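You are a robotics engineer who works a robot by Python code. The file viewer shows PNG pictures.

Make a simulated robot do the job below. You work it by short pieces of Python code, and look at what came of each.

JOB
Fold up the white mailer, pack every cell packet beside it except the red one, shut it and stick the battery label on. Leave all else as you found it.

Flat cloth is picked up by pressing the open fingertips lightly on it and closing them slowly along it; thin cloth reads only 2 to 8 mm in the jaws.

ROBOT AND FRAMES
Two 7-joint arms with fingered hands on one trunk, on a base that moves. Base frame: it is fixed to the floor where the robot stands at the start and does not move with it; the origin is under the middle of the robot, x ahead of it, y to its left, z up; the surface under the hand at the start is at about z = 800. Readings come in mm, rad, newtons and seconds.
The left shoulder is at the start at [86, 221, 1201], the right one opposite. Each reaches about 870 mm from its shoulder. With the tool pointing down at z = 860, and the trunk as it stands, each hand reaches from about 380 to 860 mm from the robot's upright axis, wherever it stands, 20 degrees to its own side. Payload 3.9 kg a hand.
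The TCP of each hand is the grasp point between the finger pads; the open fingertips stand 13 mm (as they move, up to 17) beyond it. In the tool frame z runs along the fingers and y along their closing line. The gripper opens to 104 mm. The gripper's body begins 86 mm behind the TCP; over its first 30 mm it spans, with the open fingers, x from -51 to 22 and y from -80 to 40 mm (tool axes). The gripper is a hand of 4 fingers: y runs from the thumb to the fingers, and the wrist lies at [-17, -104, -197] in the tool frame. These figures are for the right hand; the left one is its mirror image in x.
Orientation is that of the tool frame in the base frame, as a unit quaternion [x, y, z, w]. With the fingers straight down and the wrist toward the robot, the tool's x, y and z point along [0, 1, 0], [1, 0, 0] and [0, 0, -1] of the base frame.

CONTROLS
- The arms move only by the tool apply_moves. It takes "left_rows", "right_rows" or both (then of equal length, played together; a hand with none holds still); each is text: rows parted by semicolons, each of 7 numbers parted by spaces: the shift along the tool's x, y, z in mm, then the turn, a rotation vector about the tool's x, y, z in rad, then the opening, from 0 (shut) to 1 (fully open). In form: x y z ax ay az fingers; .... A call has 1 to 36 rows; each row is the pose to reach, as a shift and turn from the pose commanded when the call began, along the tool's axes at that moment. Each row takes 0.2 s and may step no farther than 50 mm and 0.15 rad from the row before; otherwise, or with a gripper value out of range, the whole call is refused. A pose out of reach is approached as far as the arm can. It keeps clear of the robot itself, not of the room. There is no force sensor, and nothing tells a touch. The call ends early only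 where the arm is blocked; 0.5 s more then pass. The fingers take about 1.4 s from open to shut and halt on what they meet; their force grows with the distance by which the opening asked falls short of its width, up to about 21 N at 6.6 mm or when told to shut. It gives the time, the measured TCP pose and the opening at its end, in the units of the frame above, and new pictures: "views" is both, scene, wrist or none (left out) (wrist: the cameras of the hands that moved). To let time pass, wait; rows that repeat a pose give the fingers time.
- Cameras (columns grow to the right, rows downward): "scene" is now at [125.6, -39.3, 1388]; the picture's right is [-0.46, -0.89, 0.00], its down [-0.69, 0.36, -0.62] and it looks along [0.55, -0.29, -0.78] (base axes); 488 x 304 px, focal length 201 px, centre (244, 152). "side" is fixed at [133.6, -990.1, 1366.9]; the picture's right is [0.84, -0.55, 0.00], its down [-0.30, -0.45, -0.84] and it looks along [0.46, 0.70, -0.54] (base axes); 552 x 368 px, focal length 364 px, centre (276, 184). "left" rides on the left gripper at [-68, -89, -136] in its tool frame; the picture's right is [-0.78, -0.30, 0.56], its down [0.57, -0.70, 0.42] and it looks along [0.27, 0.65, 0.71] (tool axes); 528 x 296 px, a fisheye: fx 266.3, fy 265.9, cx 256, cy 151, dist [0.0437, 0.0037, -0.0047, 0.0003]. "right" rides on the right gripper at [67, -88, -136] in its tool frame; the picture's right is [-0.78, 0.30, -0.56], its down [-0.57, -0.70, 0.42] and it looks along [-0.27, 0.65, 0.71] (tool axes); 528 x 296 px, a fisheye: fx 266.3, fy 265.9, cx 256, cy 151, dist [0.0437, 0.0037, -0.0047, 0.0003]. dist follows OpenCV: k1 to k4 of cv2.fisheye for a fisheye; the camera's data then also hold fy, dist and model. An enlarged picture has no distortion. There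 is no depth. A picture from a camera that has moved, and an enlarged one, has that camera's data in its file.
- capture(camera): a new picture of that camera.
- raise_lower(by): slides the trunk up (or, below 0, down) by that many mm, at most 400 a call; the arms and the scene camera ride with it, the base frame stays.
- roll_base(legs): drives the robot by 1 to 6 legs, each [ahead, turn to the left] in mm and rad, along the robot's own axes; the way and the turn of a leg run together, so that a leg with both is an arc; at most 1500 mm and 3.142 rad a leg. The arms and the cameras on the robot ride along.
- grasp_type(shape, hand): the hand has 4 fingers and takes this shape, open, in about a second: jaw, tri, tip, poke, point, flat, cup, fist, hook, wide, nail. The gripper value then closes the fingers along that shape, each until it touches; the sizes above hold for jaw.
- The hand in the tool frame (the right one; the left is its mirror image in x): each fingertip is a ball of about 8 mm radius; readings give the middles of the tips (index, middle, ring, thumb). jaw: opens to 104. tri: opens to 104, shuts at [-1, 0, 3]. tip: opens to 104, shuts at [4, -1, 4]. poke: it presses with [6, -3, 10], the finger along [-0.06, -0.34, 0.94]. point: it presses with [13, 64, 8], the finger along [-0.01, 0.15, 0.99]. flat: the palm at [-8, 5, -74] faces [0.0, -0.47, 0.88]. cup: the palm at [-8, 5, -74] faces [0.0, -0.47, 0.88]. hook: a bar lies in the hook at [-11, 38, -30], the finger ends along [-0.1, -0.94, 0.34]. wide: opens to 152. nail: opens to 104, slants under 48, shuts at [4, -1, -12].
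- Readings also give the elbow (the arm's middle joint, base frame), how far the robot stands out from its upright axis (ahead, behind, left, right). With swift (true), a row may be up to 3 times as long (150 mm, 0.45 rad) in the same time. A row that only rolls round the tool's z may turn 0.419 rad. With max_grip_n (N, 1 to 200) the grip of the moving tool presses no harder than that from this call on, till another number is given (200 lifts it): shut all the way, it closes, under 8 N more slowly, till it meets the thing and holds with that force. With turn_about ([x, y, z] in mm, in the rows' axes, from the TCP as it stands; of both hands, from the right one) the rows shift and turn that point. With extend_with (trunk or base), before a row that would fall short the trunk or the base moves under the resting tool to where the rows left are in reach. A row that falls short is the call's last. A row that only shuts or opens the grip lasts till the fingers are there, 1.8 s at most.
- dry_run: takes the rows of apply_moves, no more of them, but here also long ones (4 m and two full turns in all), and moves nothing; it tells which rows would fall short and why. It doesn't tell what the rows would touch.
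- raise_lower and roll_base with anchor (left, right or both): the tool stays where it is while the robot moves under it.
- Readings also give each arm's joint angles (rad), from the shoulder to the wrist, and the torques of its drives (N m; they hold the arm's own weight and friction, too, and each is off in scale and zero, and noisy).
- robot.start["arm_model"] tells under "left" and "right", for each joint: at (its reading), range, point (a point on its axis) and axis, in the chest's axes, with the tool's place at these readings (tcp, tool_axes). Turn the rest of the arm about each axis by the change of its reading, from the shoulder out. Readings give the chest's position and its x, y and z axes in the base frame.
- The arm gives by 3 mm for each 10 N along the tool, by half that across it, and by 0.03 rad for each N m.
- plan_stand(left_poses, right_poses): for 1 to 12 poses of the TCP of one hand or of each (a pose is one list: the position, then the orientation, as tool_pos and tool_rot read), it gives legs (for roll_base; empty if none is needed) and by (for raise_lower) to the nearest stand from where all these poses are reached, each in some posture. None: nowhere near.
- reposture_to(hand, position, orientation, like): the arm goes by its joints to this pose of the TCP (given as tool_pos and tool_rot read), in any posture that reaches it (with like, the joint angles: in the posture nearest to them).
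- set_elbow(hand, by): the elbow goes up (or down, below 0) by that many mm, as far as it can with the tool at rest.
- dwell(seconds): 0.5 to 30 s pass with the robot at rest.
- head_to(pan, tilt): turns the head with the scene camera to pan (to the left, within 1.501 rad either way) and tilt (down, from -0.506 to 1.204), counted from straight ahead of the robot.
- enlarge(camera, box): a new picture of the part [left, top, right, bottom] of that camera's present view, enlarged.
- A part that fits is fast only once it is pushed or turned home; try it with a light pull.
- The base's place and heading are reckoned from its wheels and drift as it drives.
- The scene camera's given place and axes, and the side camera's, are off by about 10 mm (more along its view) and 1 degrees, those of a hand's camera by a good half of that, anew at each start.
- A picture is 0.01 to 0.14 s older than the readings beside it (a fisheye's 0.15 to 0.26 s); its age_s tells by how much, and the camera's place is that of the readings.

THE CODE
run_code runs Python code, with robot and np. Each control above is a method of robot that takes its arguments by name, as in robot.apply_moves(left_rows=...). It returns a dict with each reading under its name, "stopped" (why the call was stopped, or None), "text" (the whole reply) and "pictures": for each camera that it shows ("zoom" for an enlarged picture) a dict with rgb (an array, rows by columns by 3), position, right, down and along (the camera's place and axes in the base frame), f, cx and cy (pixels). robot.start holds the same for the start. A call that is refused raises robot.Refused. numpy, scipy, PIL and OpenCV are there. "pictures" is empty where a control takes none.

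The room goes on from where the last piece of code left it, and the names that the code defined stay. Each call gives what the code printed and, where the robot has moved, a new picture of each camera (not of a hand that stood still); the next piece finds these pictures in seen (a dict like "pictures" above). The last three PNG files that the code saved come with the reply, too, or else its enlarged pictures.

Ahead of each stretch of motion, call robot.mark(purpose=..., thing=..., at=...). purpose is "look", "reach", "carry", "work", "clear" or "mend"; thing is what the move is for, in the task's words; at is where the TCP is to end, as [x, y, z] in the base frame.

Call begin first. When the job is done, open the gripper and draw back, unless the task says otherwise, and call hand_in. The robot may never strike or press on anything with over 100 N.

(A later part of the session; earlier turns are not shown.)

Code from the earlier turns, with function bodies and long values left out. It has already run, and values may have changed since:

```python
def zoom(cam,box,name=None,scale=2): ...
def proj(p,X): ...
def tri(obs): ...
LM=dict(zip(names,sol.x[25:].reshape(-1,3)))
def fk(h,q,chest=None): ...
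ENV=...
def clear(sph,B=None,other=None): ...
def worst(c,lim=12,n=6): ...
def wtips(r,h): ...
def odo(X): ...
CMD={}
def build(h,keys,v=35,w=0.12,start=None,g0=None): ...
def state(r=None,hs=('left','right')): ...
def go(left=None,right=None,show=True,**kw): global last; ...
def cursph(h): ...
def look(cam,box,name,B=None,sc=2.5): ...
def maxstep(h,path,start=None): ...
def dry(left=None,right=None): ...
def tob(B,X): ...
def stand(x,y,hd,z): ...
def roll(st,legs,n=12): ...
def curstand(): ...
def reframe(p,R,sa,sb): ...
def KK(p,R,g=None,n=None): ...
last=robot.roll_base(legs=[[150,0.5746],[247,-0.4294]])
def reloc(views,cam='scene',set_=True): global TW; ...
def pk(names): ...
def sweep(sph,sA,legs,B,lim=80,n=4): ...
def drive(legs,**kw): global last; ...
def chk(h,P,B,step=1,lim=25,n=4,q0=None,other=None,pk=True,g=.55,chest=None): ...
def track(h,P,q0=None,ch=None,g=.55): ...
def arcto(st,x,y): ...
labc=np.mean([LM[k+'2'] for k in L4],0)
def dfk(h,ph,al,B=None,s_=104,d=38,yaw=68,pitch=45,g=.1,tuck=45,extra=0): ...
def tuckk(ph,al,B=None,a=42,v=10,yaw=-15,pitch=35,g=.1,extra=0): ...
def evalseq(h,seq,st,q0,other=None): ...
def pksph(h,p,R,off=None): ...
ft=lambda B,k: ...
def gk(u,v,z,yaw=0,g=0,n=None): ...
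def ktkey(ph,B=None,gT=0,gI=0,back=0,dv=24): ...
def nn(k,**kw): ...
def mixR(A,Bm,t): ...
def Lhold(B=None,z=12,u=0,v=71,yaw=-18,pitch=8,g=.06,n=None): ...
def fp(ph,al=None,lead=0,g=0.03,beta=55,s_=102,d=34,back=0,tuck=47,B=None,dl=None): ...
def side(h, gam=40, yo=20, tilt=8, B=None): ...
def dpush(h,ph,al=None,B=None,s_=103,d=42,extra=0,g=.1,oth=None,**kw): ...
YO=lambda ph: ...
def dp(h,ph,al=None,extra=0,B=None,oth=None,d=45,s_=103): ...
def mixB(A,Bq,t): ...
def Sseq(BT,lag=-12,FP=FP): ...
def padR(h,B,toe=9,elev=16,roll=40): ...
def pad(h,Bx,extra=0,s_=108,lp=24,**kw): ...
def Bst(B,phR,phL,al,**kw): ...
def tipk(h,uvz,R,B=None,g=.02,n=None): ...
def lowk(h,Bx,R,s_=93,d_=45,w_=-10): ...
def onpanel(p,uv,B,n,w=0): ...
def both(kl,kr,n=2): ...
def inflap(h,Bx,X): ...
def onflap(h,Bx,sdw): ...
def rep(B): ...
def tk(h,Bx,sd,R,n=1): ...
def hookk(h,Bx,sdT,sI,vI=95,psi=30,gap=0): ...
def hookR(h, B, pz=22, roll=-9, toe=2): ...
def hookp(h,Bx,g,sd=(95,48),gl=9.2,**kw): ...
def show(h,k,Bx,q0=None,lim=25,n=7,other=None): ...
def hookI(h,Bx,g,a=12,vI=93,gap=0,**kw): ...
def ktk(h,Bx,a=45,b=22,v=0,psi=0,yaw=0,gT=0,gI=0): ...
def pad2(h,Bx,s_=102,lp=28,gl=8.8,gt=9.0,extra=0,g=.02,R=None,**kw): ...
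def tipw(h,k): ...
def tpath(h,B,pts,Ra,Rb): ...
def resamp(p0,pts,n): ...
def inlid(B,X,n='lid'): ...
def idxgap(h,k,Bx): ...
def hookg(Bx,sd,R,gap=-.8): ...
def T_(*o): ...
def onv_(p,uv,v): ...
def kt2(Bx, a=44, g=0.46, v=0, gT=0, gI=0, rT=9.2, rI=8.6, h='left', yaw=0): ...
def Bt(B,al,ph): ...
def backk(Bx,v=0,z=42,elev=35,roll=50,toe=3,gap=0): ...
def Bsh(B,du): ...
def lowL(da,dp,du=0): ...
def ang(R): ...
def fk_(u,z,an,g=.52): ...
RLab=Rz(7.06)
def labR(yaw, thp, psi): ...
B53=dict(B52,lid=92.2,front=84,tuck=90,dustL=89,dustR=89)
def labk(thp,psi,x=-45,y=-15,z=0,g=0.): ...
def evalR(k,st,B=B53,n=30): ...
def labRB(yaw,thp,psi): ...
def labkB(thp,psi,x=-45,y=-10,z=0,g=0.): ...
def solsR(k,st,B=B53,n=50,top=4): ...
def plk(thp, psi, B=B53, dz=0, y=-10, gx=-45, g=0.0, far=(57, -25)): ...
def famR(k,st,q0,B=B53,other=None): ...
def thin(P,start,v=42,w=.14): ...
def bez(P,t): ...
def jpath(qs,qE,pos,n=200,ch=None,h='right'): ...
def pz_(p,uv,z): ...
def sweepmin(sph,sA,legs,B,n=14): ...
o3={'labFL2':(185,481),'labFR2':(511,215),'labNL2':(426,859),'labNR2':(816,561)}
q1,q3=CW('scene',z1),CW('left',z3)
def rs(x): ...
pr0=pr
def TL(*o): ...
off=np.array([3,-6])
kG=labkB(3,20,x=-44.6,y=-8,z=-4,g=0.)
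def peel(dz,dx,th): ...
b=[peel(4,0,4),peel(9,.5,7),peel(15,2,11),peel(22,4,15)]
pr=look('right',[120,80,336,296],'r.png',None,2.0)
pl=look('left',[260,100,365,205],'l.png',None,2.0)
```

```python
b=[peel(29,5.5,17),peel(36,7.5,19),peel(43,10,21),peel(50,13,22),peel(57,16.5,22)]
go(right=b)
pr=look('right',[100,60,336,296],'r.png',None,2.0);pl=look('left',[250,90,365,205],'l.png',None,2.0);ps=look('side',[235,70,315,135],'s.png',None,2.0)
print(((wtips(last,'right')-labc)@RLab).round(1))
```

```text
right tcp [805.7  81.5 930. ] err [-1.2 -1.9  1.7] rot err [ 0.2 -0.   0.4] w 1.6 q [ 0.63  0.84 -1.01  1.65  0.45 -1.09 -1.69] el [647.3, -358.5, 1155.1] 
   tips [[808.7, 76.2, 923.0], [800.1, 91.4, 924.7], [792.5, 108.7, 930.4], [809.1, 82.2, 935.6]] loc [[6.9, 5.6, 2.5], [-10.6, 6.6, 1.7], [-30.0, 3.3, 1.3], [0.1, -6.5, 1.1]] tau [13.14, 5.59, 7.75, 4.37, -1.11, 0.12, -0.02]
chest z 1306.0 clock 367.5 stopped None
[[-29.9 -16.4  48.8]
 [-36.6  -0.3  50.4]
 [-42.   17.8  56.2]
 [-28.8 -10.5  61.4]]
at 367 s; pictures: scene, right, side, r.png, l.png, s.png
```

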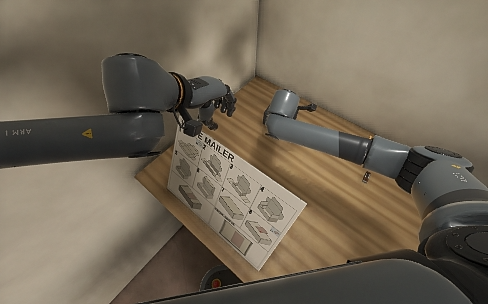

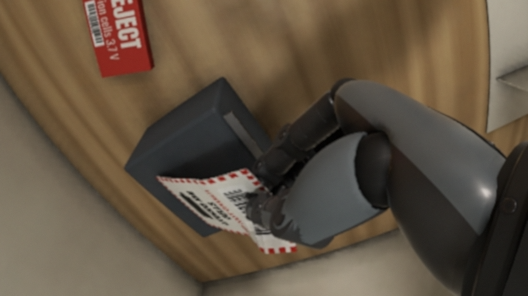

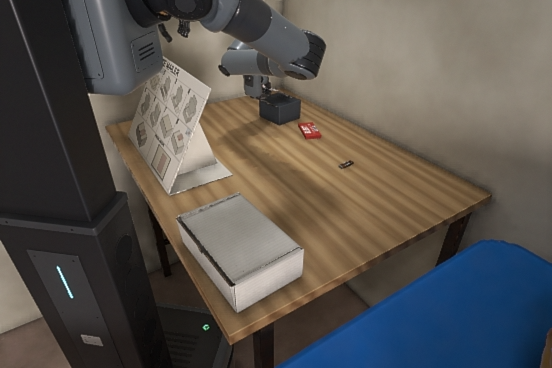

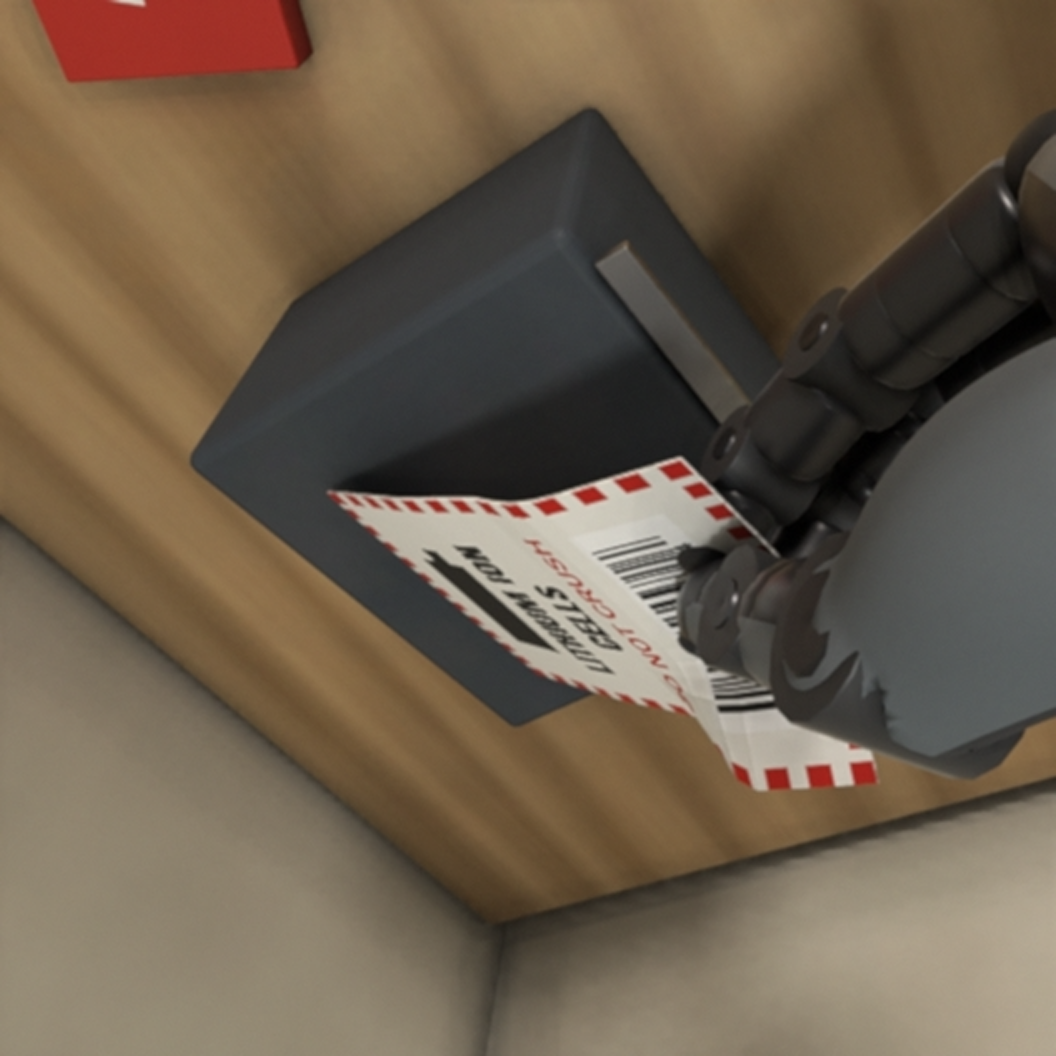

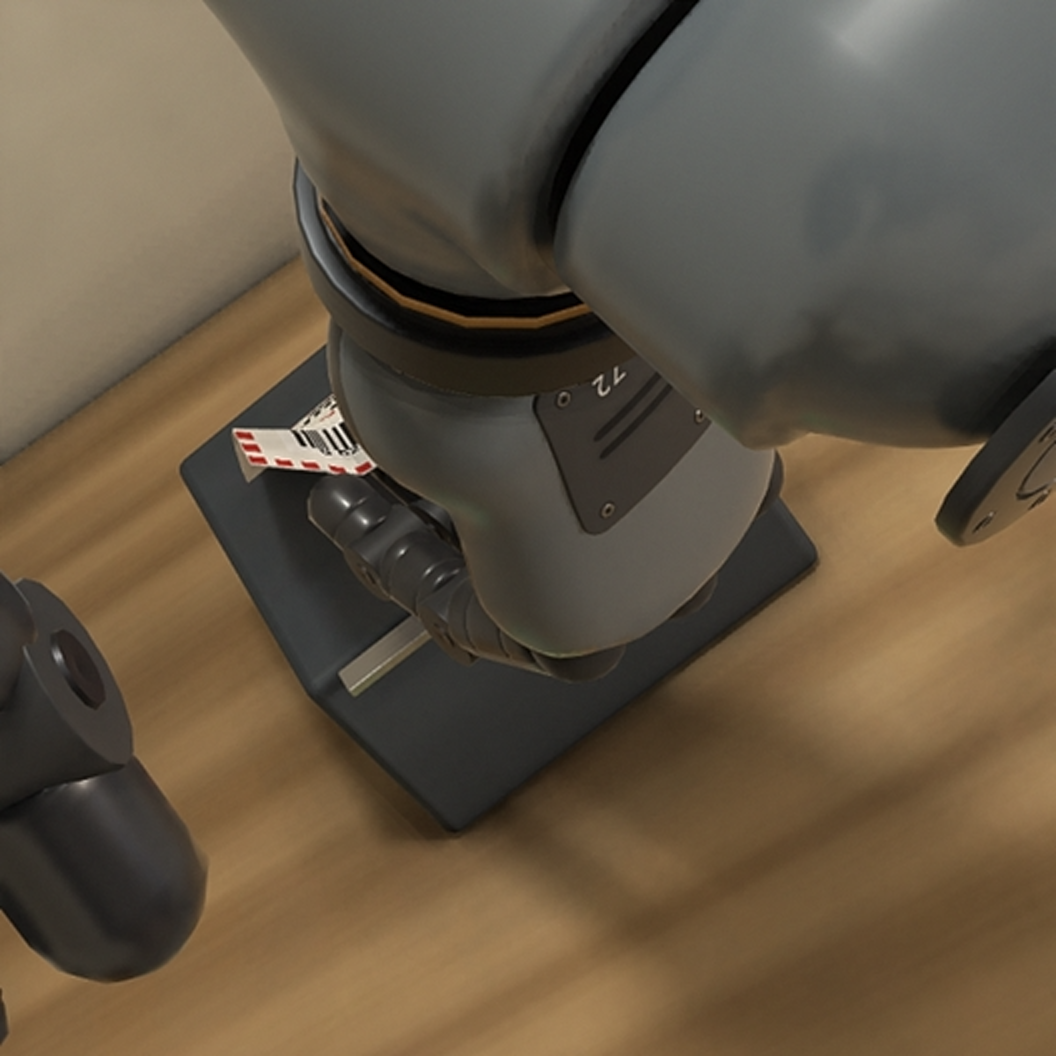

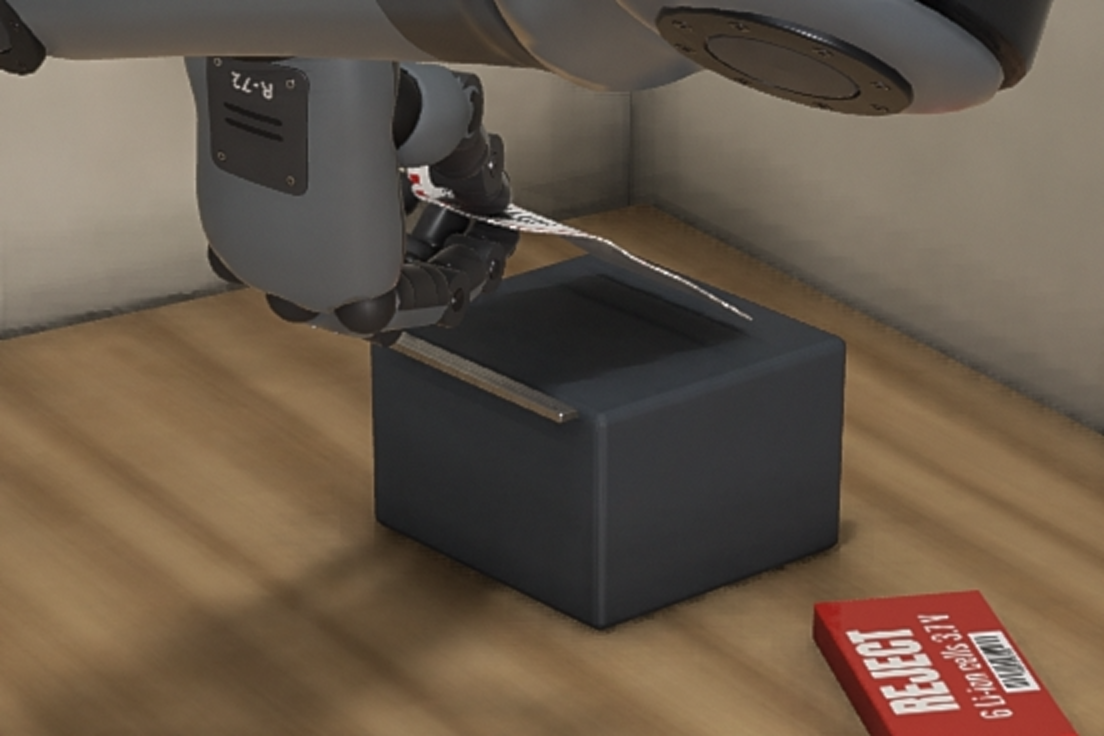

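```python
pR0,RR0=CMD['right'];S2=curstand()
RTr=labRB(7.06,18,20);pTr=np.array([815,-135,990.])
P_=[(bez([pR0,pR0+[0,-5,50],pTr+[0,90,0],pTr],t),mixR(RR0,RTr,t),0.) for t in np.linspace(0,1,100)[1:]]
b=thin(P_,CMD['right'],v=24);print(len(b),maxstep('right',b))
def labsph(p,R): 
    Rl_=R@labRB(0,0,20).T;X=np.array([[x,y,-max(0,x-30)*.35] for x in (0,35,70,100) for y in (-30,8,46)],float);return {'label':(X@Rl_.T+p,np.full(len(X),6.))}
tr=track('right',b,g=.02)
for sp,k in list(zip(tr,b))[::2]: print(worst(clear(dict(sp,**labsph(*k[:2])),B53,cursph('left')),70,3))
LG=arcto(S2,-130,-392);print(LG,np.round(roll(S2,LG)[-1]))
res=sweepmin({'left':cursph('left'),'right':dict(tr[-1],**labsph(pTr,RTr))},S2,LG,B53);print(res)
sweep({'right':dict(tr[-1],**labsph(pTr,RTr))},S2,LG,B53,lim=120,n=6)
if dry(right=b):
    robot.mark(purpose='carry',thing='battery label',at=odo(plk(20,20,far=(57,-22))['p']))
    go(right=b)
    pr=look('right',[100,60,336,296],'r.png',None,2.0);ps=look('side',[270,60,370,135],'s.png',None,2.0)
```

```text
11 (23.7, 0.011)
label/disp:7 index/disp:48 mid/disp:51
label/disp:31 index/disp:70
label/disp:42
label/disp:53


[(np.float64(-344.51998159169193), np.float64(-0.6975681432058227))] [-130. -392.    7. 1306.]
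((43, 'right', ('upper', 'cam'), array([-106., -388.,   10.])), array([103.,  88.,  89.]))
[ 129. -278.   40. 1306.] ['']  [125. 121. 149.]
[  83. -312.   34. 1306.] ['']  [125. 181. 121.]
[  34. -341.   27. 1306.] ['']  [115. 244. 102.]
[ -19. -365.   21. 1306.] ['index/lid:115 index/back:115']  [103. 311.  91.]
[ -74. -382.   14. 1306.] ['upper/cam:60 fore/cam:60']  [128. 379.  89.]
[-130. -392.    7. 1306.] ['upper/cam:53 fore/cam:53']  [181. 449.  96.]
dry: every row is in reach
right tcp [ 814.3 -135.9  990.7] err [-0.7 -0.9  0.7] rot err [-0.1 -0.1  0.4] w 1.6 q [ 0.07  1.63 -0.75  2.24  0.38 -0.8  -1.46] el [615.1, -540.3, 1301.8] 
   tips [[817.8, -141.2, 983.9], [810.6, -124.8, 985.2], [801.1, -108.8, 990.3], [817.3, -135.3, 996.6]] loc [[6.9, 5.6, 2.5], [-11.0, 5.9, 3.5], [-30.0, 3.3, 1.3], [0.1, -6.5, 1.1]] tau [5.9, 10.21, 7.24, 2.73, -0.96, 0.05, 0.02]
chest z 1306.0 clock 370.1 stopped None
at 370 s; pictures: scene, right, side, r.png, s.png
```

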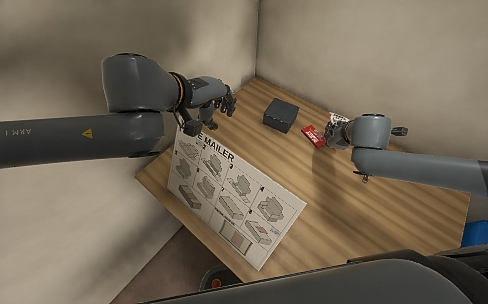

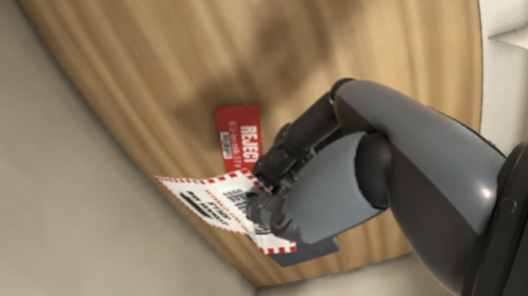

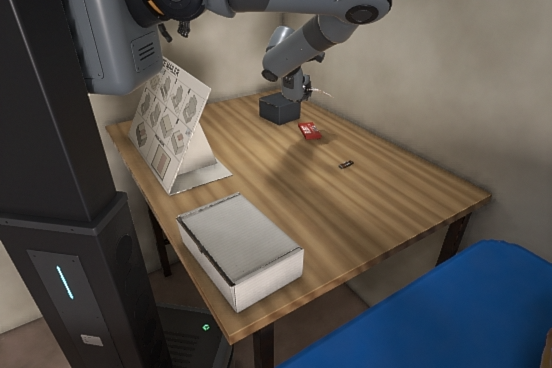

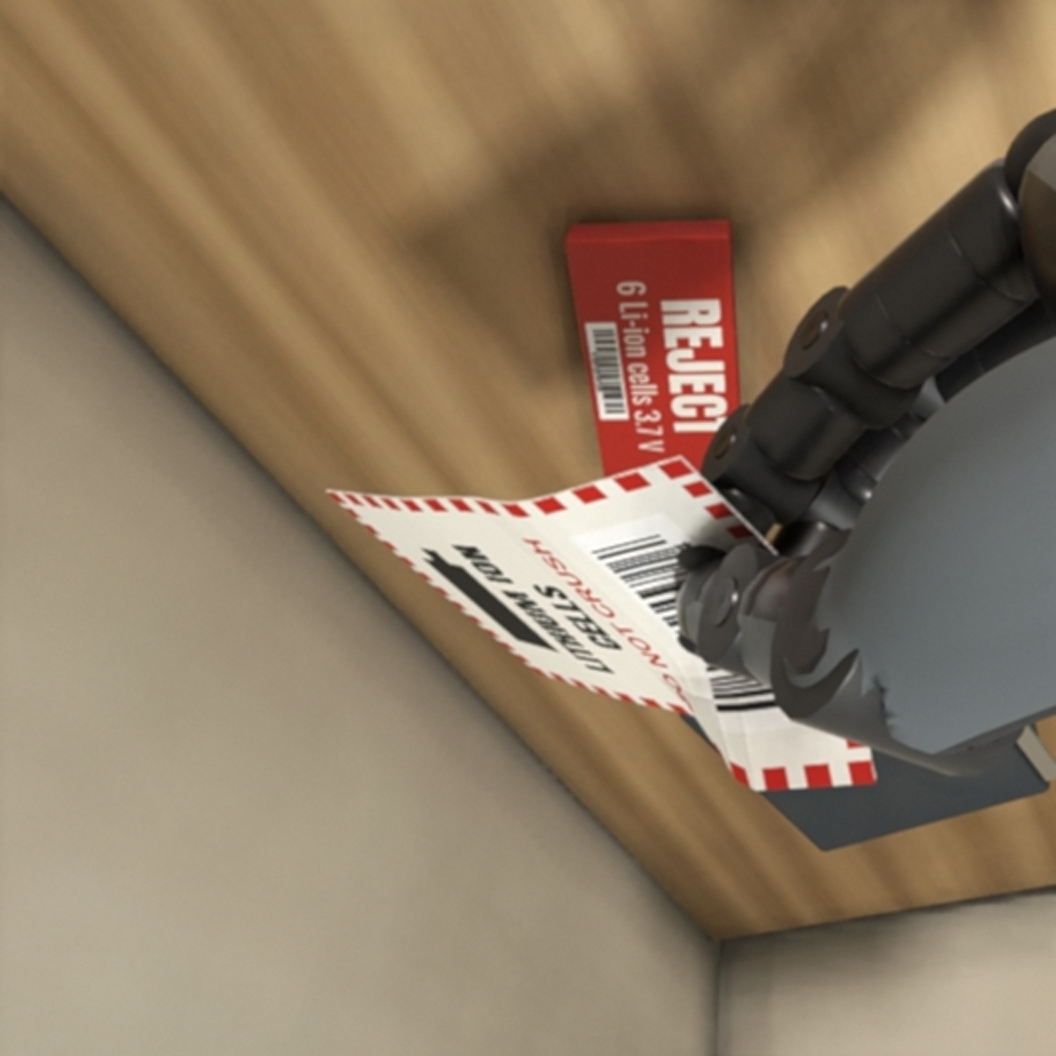

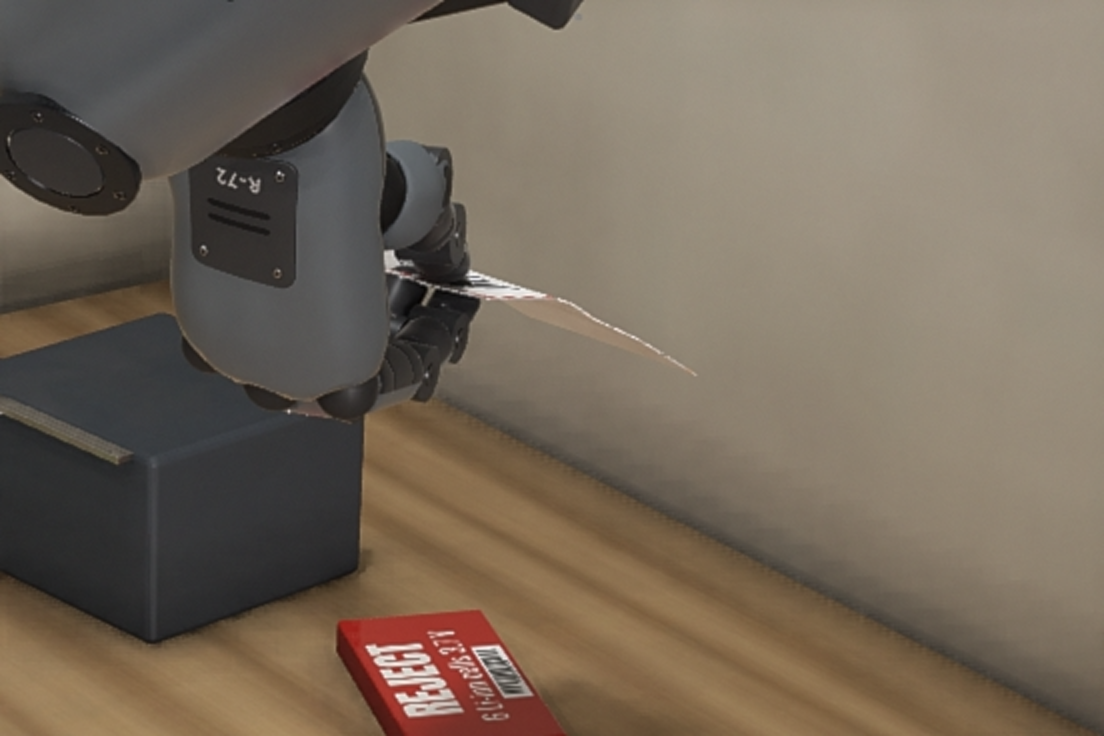

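```python
import inspect
print(curstand(), LG)
print(CMD)
print(B53)
```

```text
(np.float64(170.14792303485365), np.float64(-238.259389790724), np.float64(47.154252563421196), np.float64(1306.0)) [(np.float64(-344.51998159169193), np.float64(-0.6975681432058227))]
{'left': (array([ 500.96,   89.9 , 1139.3 ]), array([[-0.04,  0.98,  0.17],
       [ 1.  ,  0.04,  0.  ],
       [-0.  ,  0.17, -0.98]])), 'right': (array([ 815., -135.,  990.]), array([[ 0.44, -0.31,  0.84],
       [-0.89, -0.04,  0.45],
       [-0.11, -0.95, -0.29]]))}
{'outR': 90, 'brR': 90, 'inR': 90, 'earFR': 90, 'earBR': 90, 'outL': 90, 'brL': 90, 'inL': 90, 'earFL': 90, 'earBL': 90, 'front': 84, 'back': 89.5, 'lid': 92.2, 'x': np.float64(374.8970400926424), 'y': np.float64(-476.605814220706), 'yaw': 3.6, 'dustL': 89, 'dustR': 89, 'tuck': 90, 'pitch': 0}
at 370 s; pictures: none, as the robot has not moved
```

```python
st0=curstand()
LG=arcto(st0,-130,-392)
sph={'left':cursph('left'),'right':dict(cursph('right'),**labsph(*CMD['right']))}
print(LG,sweepmin(sph,st0,LG,B53))
sweep(sph,st0,LG,B53,n=8)
state()
print(ENV)
```

```text
[(np.float64(-344.2009234617114), np.float64(-0.6992485455564008))] ((46, 'right', ('upper', 'cam'), array([-106., -388.,   10.])), array([102.,  89.,  89.]))
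[ 140. -268.   42. 1306.] ['thumb/card:63 index/card:79', '']  [123. 107. 157.]
[ 106. -296.   37. 1306.] ['thumb/card:64 index/card:75', '']  [126. 150. 134.]
[  71. -320.   32. 1306.] ['thumb/card:68 index/card:71', '']  [124. 196. 116.]
[  34. -342.   27. 1306.] ['mid/card:70 index/card:70', '']  [115. 244. 102.]
[  -6. -360.   22. 1306.] ['ring/card:75 mid/card:77', '']  [103. 294.  93.]
[ -46. -374.   17. 1306.] ['', '']  [110. 345.  89.]
[ -88. -385.   12. 1306.] ['', 'upper/cam:51 fore/cam:51']  [139. 397.  90.]
[-130. -392.    7. 1306.] ['', 'upper/cam:61 fore/cam:61']  [181. 449.  96.]
left tcp [ 499.3   88.9 1141.2] err [-1.6 -1.   1.9] rot err [ 0.1 -0.1  0. ] w 32.1 q [ 1.21  1.15 -1.26  2.44  0.78 -0.93  1.01] el [97.9, 268.0, 1315.6] 
   tips [[523.7, 81.1, 1140.9], [523.2, 101.3, 1141.1], [522.1, 121.7, 1145.2], [476.3, 87.9, 1133.8]] loc [[-8.7, 23.7, 4.6], [11.5, 23.9, 4.3], [31.9, 24.3, 0.2], [-0.2, -24.0, 3.2]] tau [12.82, 1.6, 7.98, 1.81, -1.17, 0.46, 0.24]
right tcp [ 814.3 -135.9  990.7] err [-0.7 -0.9  0.7] rot err [-0.1 -0.1  0.4] w 1.6 q [ 0.07  1.63 -0.75  2.24  0.38 -0.8  -1.46] el [615.1, -540.3, 1301.8] 
   tips [[817.8, -141.2, 983.9], [810.6, -124.8, 985.2], [801.1, -108.8, 990.3], [817.3, -135.3, 996.6]] loc [[6.9, 5.6, 2.5], [-11.0, 5.9, 3.5], [-30.0, 3.3, 1.3], [0.1, -6.5, 1.1]] tau [5.9, 10.21, 7.24, 2.73, -0.96, 0.05, 0.02]
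chest z 1306.0 clock 370.1 stopped None
{'table': ([267, -634, 772], [1060, 400, 800]), 'leg': ([295, -612, 0], [355, -550, 775]), 'blue': ([-600, -2300, 620], [950, -699, 761]), 'wipes': ([290, -1400, 740], [500, -1055, 1130]), 'wall': ([1065, -2000, 0], [1300, 600, 2000]), 'wallL': ([-2000, 405, 0], [1300, 600, 2000]), 'disp': ([795, 25, 800], [915, 165, 876]), 'bag': ([540, -1400, 740], [950, -985, 1080]), 'pens': ([-250, -1400, 740], [300, -895, 810]), 'cam': ([110, -1015, 1340], [160, -965, 1395])}
at 370 s; pictures: none, as the robot has not moved
```

```python
for tgt in [(-130,-392),(-120,-380),(-110,-385)]:
    LG=arcto(st0,*tgt);stE=roll(st0,LG,1)[-1]
    pE,RE=reframe(*CMD['right'],st0,stE)
    print(tgt,np.round(stE,1),pE.round(),tob(B53,pE).round(),sweepmin(sph,st0,LG,B53))
    k=plk(18,20,dz=25,far=(57,-22))
    P=build('right',[KK(k['p'],k['R'],0)],start=(pE,RE),g0=0)
    q=chk('right',P,B53,pk=False,lim=70,n=3,step=2,chest=stand(*stE),g=0)
    _,_,Pj,_=fk('right',q,stand(*stE));print(Pj.round()[3])
```

```text
(-130, -392) [-136.2 -395.2    7.1 1306. ] [ 424. -731.  990.] [  33. -257.  190.] ((46, 'right', ('upper', 'cam'), array([-106., -388.,   10.])), array([102.,  89.,  89.]))
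0 [  22. -225.  182.] [ 0.1  1.6 -0.8  2.3  0.3 -0.8 -1.5]  upper/cam:68 fore/cam:68
2 [   0. -161.  165.] [ 0.1  1.5 -0.9  2.3  0.2 -0.8 -1.6]  ring/brR:64 ring/outR:64 ring/inR:65
4 [-21. -97. 148.] [ 0.1  1.4 -1.   2.3  0.1 -0.8 -1.7]  index/brR:47 index/inR:47 index/outR:47
6 [-43. -33. 132.] [ 0.2  1.3 -1.1  2.3  0.  -0.8 -1.8]  index/front:31 ring/front:33 mid/front:33
[  46. -868. 1207.]
(-120, -380) [-126.7 -383.3    4.9 1306. ] [ 420. -740.  990.] [  29. -266.  190.] ((53, 'right', ('upper', 'cam'), array([ -97., -377.,    8.])), array([101.,  88., 102.]))
0 [  20. -237.  183.] [ 0.1  1.6 -0.8  2.3  0.3 -0.8 -1.5]  
2 [   2. -179.  168.] [ 0.1  1.5 -0.9  2.3  0.2 -0.8 -1.6]  ring/brR:70 ring/outR:70
4 [ -16. -120.  154.] [ 0.1  1.4 -1.   2.3  0.1 -0.8 -1.7]  index/brR:53 index/outR:53 mid/brR:54
6 [-34. -62. 139.] [ 0.2  1.4 -1.1  2.4  0.1 -0.8 -1.8]  ring/front:39 index/front:40 mid/front:41
7 [-43. -33. 132.] [ 0.2  1.3 -1.2  2.3  0.  -0.8 -1.8]  index/front:31 ring/front:33 mid/front:33
[  39. -863. 1210.]
(-110, -385) [-115.5 -387.9    8.1 1306. ] [ 451. -714.  990.] [  61. -241.  190.] ((51, 'right', ('upper', 'cam'), array([ -87., -381.,   11.])), array([103.,  87.,  95.]))
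0 [  46. -212.  182.] [ 0.1  1.6 -0.8  2.3  0.3 -0.8 -1.5]  upper/cam:56 fore/cam:56
2 [  16. -152.  165.] [ 0.   1.5 -0.9  2.3  0.2 -0.8 -1.5]  ring/brR:63 ring/outR:63 ring/inR:64
4 [-13. -93. 148.] [ 0.1  1.5 -1.   2.4  0.  -0.8 -1.6]  index/brR:47 index/inR:47 index/outR:48
6 [-43. -33. 132.] [ 0.1  1.4 -1.1  2.4 -0.  -0.8 -1.8]  index/front:31 ring/front:33 mid/front:33
[  57. -867. 1220.]
at 370 s; pictures: none, as the robot has not moved
```

```python
LG=arcto(st0,-120,-380);stE=roll(st0,LG,1)[-1];pE,RE=reframe(*CMD['right'],st0,stE)
robot.mark(purpose='carry',thing='battery label',at=odo(pE))
drive(LG)
state()
zs=look('scene',[225,115,365,225],'s.png',B53,2.2)
zd=look('side',[150,150,400,340],'d.png',B53,2)
zl=look('left',[180,0,528,296],'l.png',B53,2)
```

```text
stopped None stand [-126.5 -381.8    5.4 1304.6]
left tcp [ 338.4 -358.2 1140.8] err [0. 0. 0.] rot err [0. 0. 0.] w 32.1 q [ 1.21  1.15 -1.26  2.44  0.78 -0.93  1.01] el [152.4, 70.7, 1315.7] 
   tips [[351.4, -380.3, 1140.4], [364.4, -364.8, 1140.7], [377.2, -348.9, 1144.8], [320.5, -343.6, 1133.4]] loc [[-8.7, 23.7, 4.6], [11.5, 23.9, 4.3], [31.9, 24.3, 0.2], [-0.2, -24.0, 3.2]] tau [12.48, 2.1, 8.04, 1.75, -1.1, 0.55, 0.24]
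right tcp [ 421.2 -732.8  989.2] err [0. 0. 0.] rot err [0. 0. 0.] w 0.6 q [ 0.07  1.62 -0.75  2.24  0.38 -0.8  -1.46] el [5.0, -876.9, 1305.6] 
   tips [[421.0, -739.5, 982.2], [425.9, -722.0, 983.7], [429.6, -703.8, 988.9], [424.5, -734.2, 994.5]] loc [[7.2, 5.5, 3.3], [-11.0, 5.9, 3.5], [-30.0, 3.3, 1.3], [-0.1, -6.1, 1.8]] tau [5.87, 10.05, 6.89, 2.25, -1.0, 0.0, 0.01]
chest z 1304.6 clock 373.0 stopped None
at 373 s; pictures: scene, right, left, side, s.png, d.png, l.png
```

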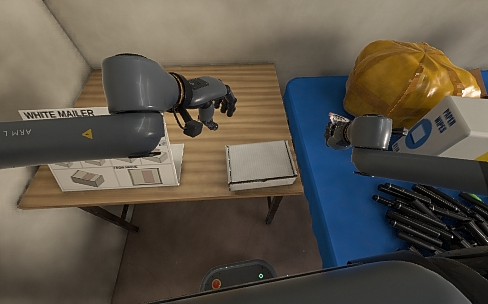

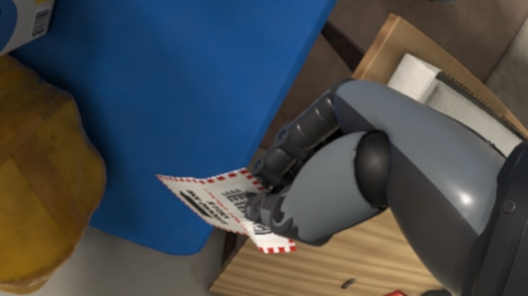

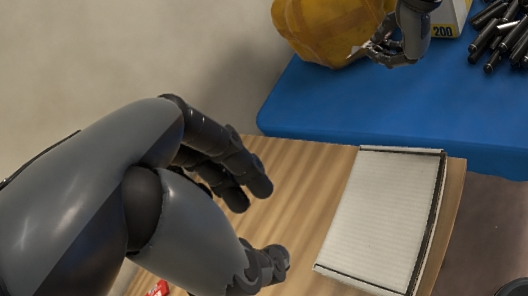

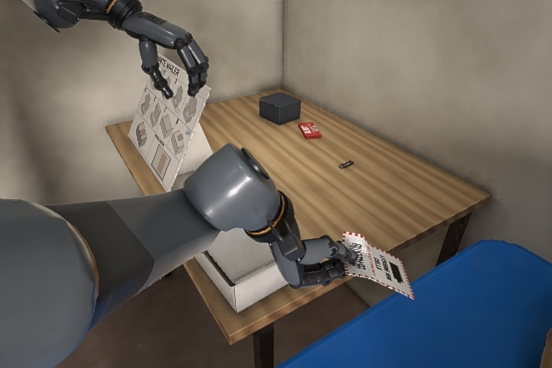

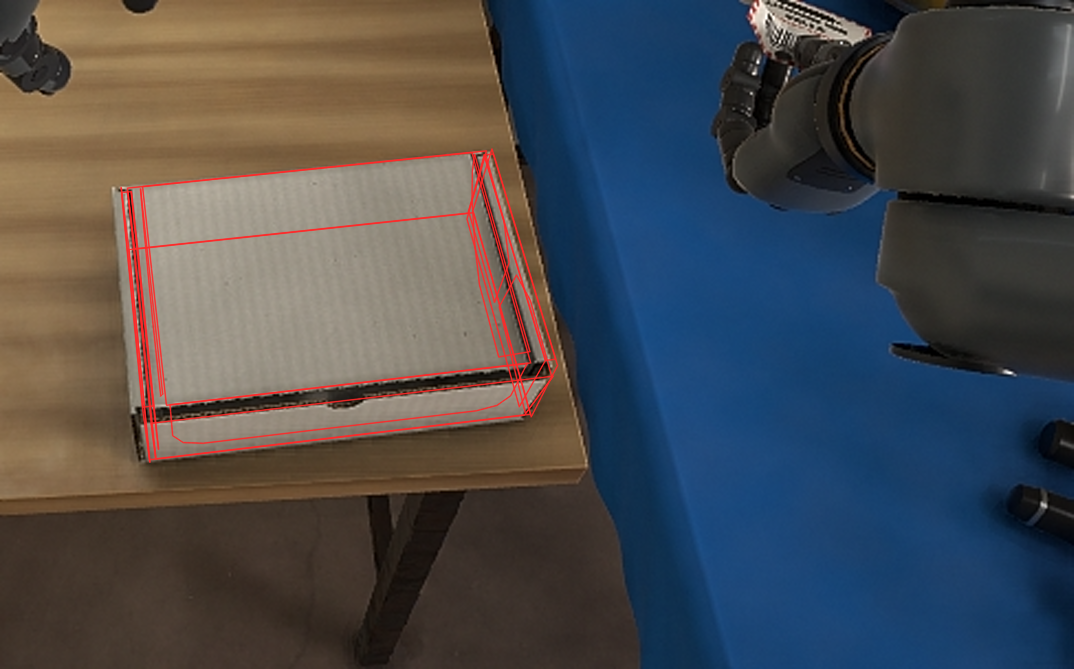

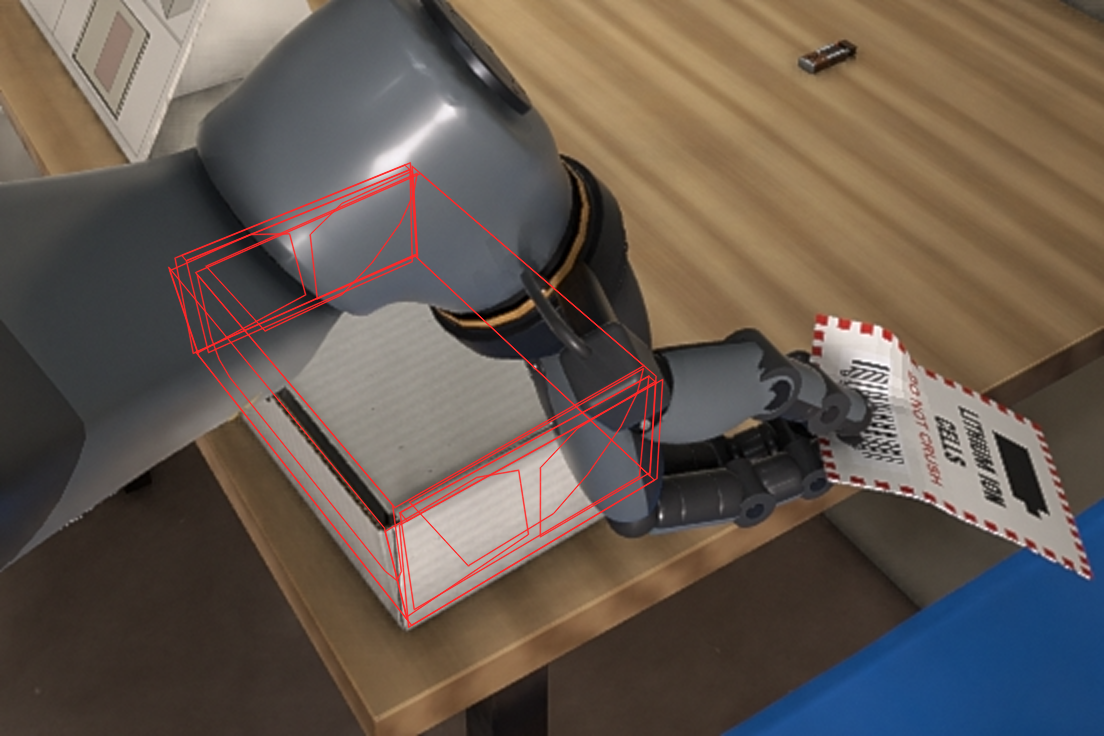

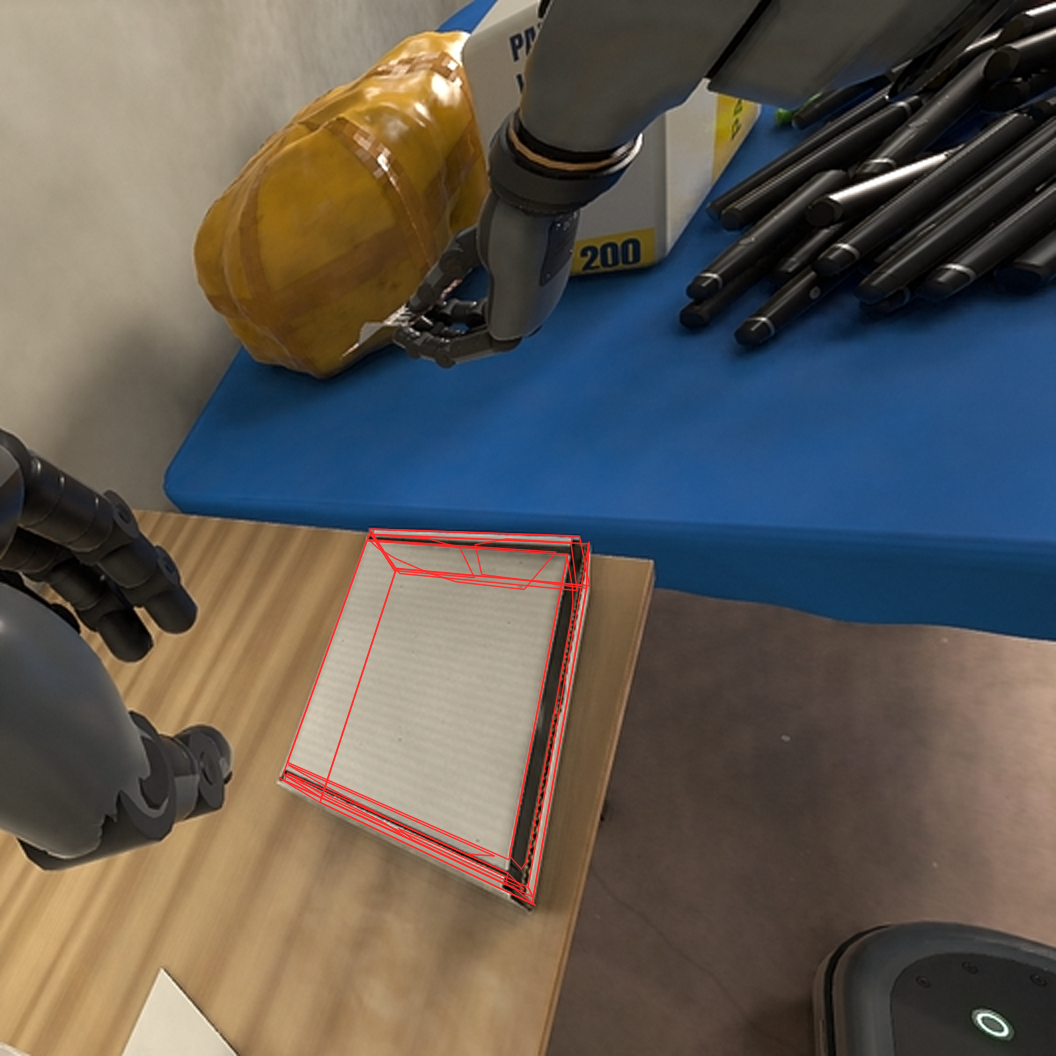

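```python
zs=look('scene',[220,130,310,200],'s.png',None,2.4)
zl=look('left',[300,130,470,296],'l.png',None,2)
zd=look('side',[320,215,435,315],'d.png',None,2)
for k in ['cBL','cBR','cLidBL','cLidBR','cFL','cFR']:
    print(k,np.round(LM[k],1),tob(B53,LM[k]).round(1),(proj(zs,LM[k])[0]*2.4).round(),(proj(zl,LM[k])[0]*2).round())
print(zs['rgb'].shape,zl['rgb'].shape,zd['rgb'].shape)
```

```text
cBL [ 444.2 -353.7  874. ] [ 76.9 118.3  74. ] [185. 163.] [ 70. 680.]
cBR [ 455.7 -593.   874. ] [  73.4 -121.3   74. ] [832. 104.] [277. 128.]
cLidBL [ 441.7 -364.8  874.5] [ 73.7 107.4  74.5] [216. 166.] [ 88. 653.]
cLidBR [ 453.3 -580.5  874.5] [  71.7 -108.7   74.5] [800. 110.] [272. 152.]
cFL [ 295.3 -373.3  871. ] [-73.  108.1  71. ] [254. 540.] [574. 872.]
cFR [ 306.  -586.7  871. ] [ -75.7 -105.5   71. ] [894. 473.] [716. 186.]
(304, 488, 3) (528, 528, 3) (368, 552, 3)
at 373 s; pictures: s.png, l.png, d.png
```

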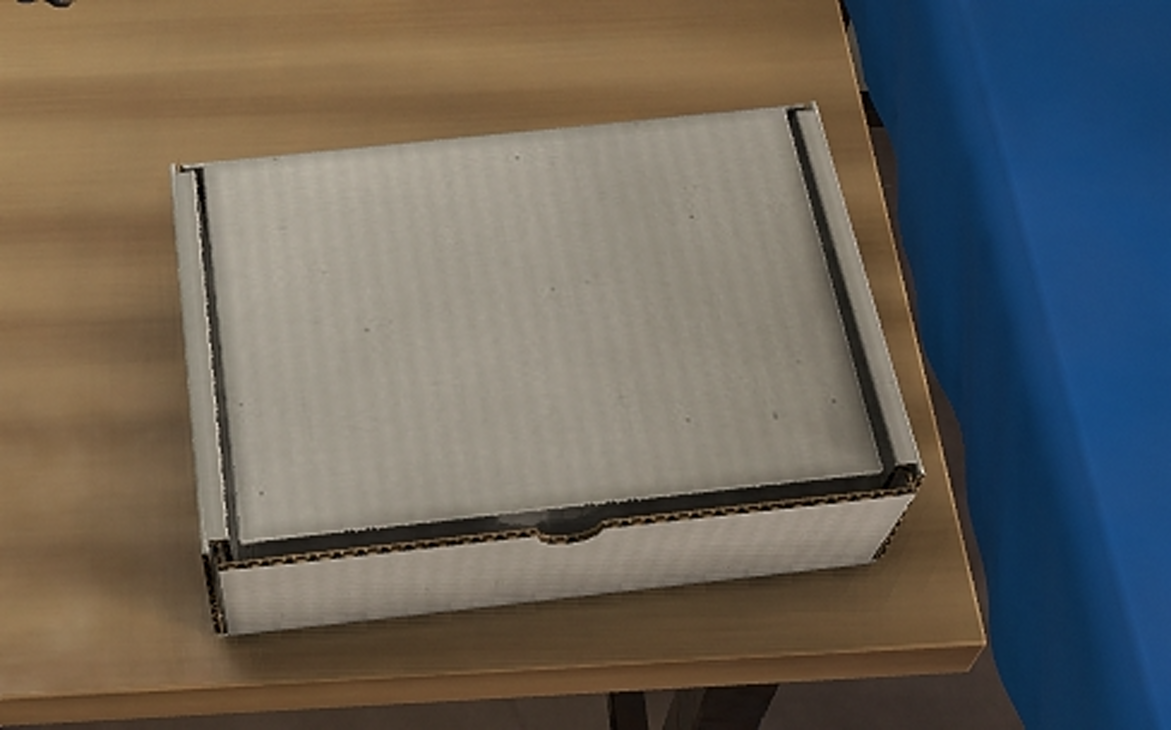

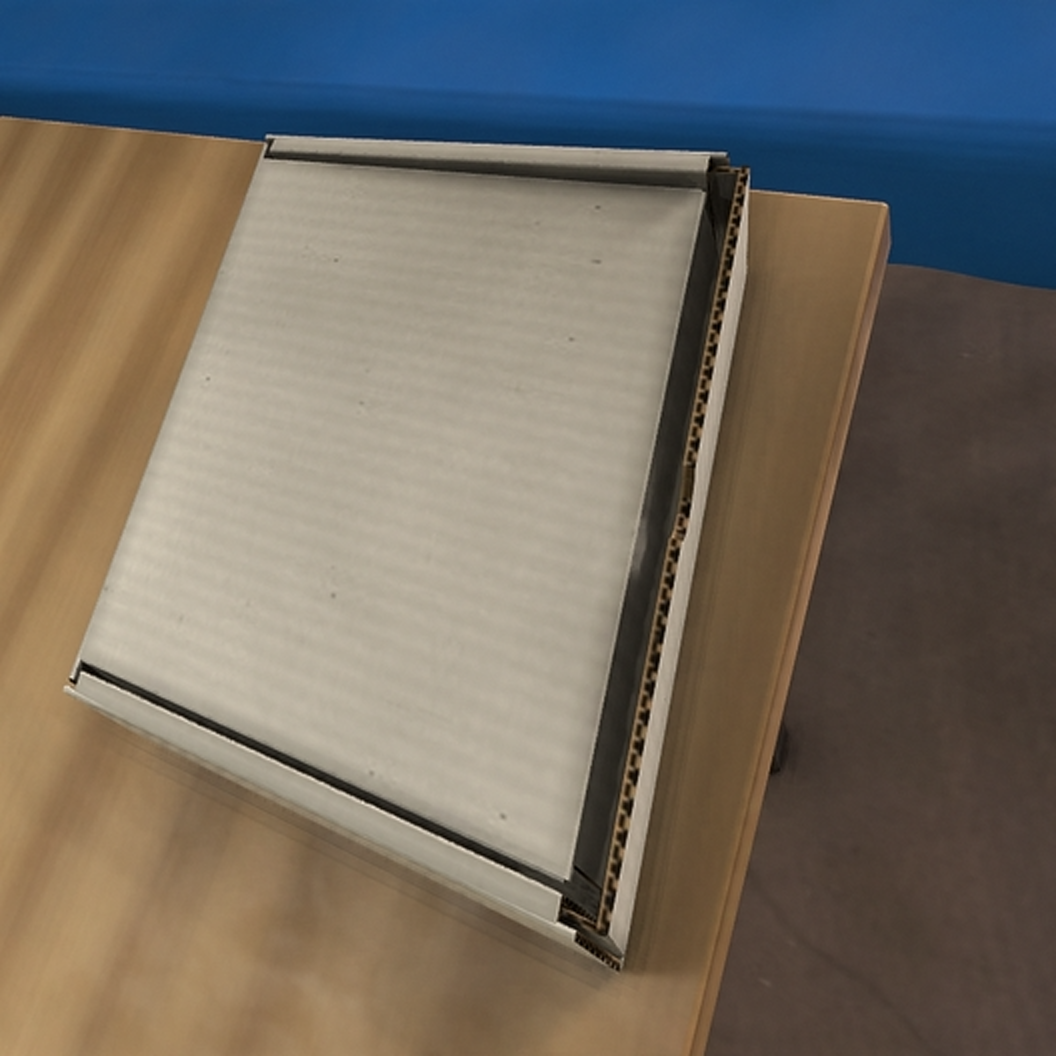

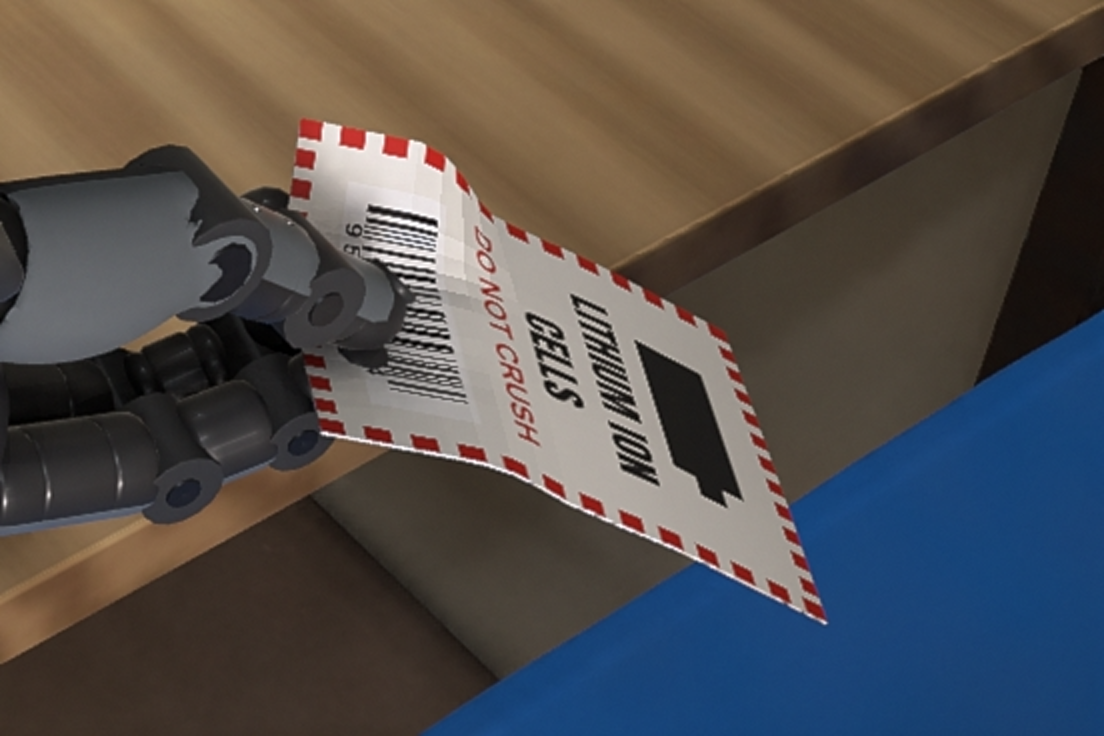

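```python
z1=zoom('scene',[220,130,310,200]);z2=zoom('left',[300,130,470,296]);z2['cam']='left'
reloc([(z1,2.4,{'cBL':(172,164),'cBR':(817,102),'cLidBL':(203,168),'cLidBR':(785,109),'cFL':(240,541),'cFR':(880,472)}),
       (z2,2,{'cBL':(65,690),'cBR':(267,136),'cLidBL':(83,660),'cLidBR':(264,158),'cFL':(568,880),'cFR':(702,190)})])
state()
zs=look('scene',[315,100,365,135],'s.png',None,2.2)
zl=look('left',[335,25,400,80],'l.png',None,2)
zr=look('right',[145,150,315,270],'r.png',None,2)
```

```text
shift [-0.56  0.39 -0.47] res mm [[0.5, -0.5], [0.8, -1.0], [0.4, -0.8], [0.9, -1.2], [1.4, -0.6], [1.2, -1.5], [-0.2, 0.7], [0.6, 0.0], [-0.2, 1.7], [-0.5, 0.9], [0.3, 1.2], [1.2, 1.4]]
[-127.1 -381.5    5.  1304.6]
left tcp [ 338.  -361.6 1140.8] err [0. 0. 0.] rot err [-0.  0. -0.] w 32.1 q [ 1.21  1.15 -1.26  2.44  0.78 -0.93  1.01] el [152.4, 70.7, 1315.7] 
   tips [[350.9, -383.8, 1140.4], [364.0, -368.4, 1140.7], [376.9, -352.6, 1144.8], [320.2, -346.9, 1133.4]] loc [[-8.7, 23.7, 4.6], [11.5, 23.9, 4.3], [31.9, 24.3, 0.2], [-0.2, -24.0, 3.2]] tau [12.48, 2.1, 8.04, 1.75, -1.1, 0.55, 0.24]
right tcp [ 417.7 -736.9  989.2] err [0. 0. 0.] rot err [ 0.  0. -0.] w 0.6 q [ 0.07  1.62 -0.75  2.24  0.38 -0.8  -1.46] el [5.0, -876.9, 1305.6] 
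   tips [[417.4, -743.6, 982.2], [422.5, -726.2, 983.7], [426.3, -707.9, 988.9], [421.0, -738.3, 994.5]] loc [[7.2, 5.5, 3.3], [-11.0, 5.9, 3.5], [-30.0, 3.3, 1.3], [-0.1, -6.1, 1.8]] tau [5.87, 10.05, 6.89, 2.25, -1.0, 0.0, 0.01]
chest z 1304.6 clock 373.0 stopped None
at 373 s; pictures: s.png, l.png, r.png
```

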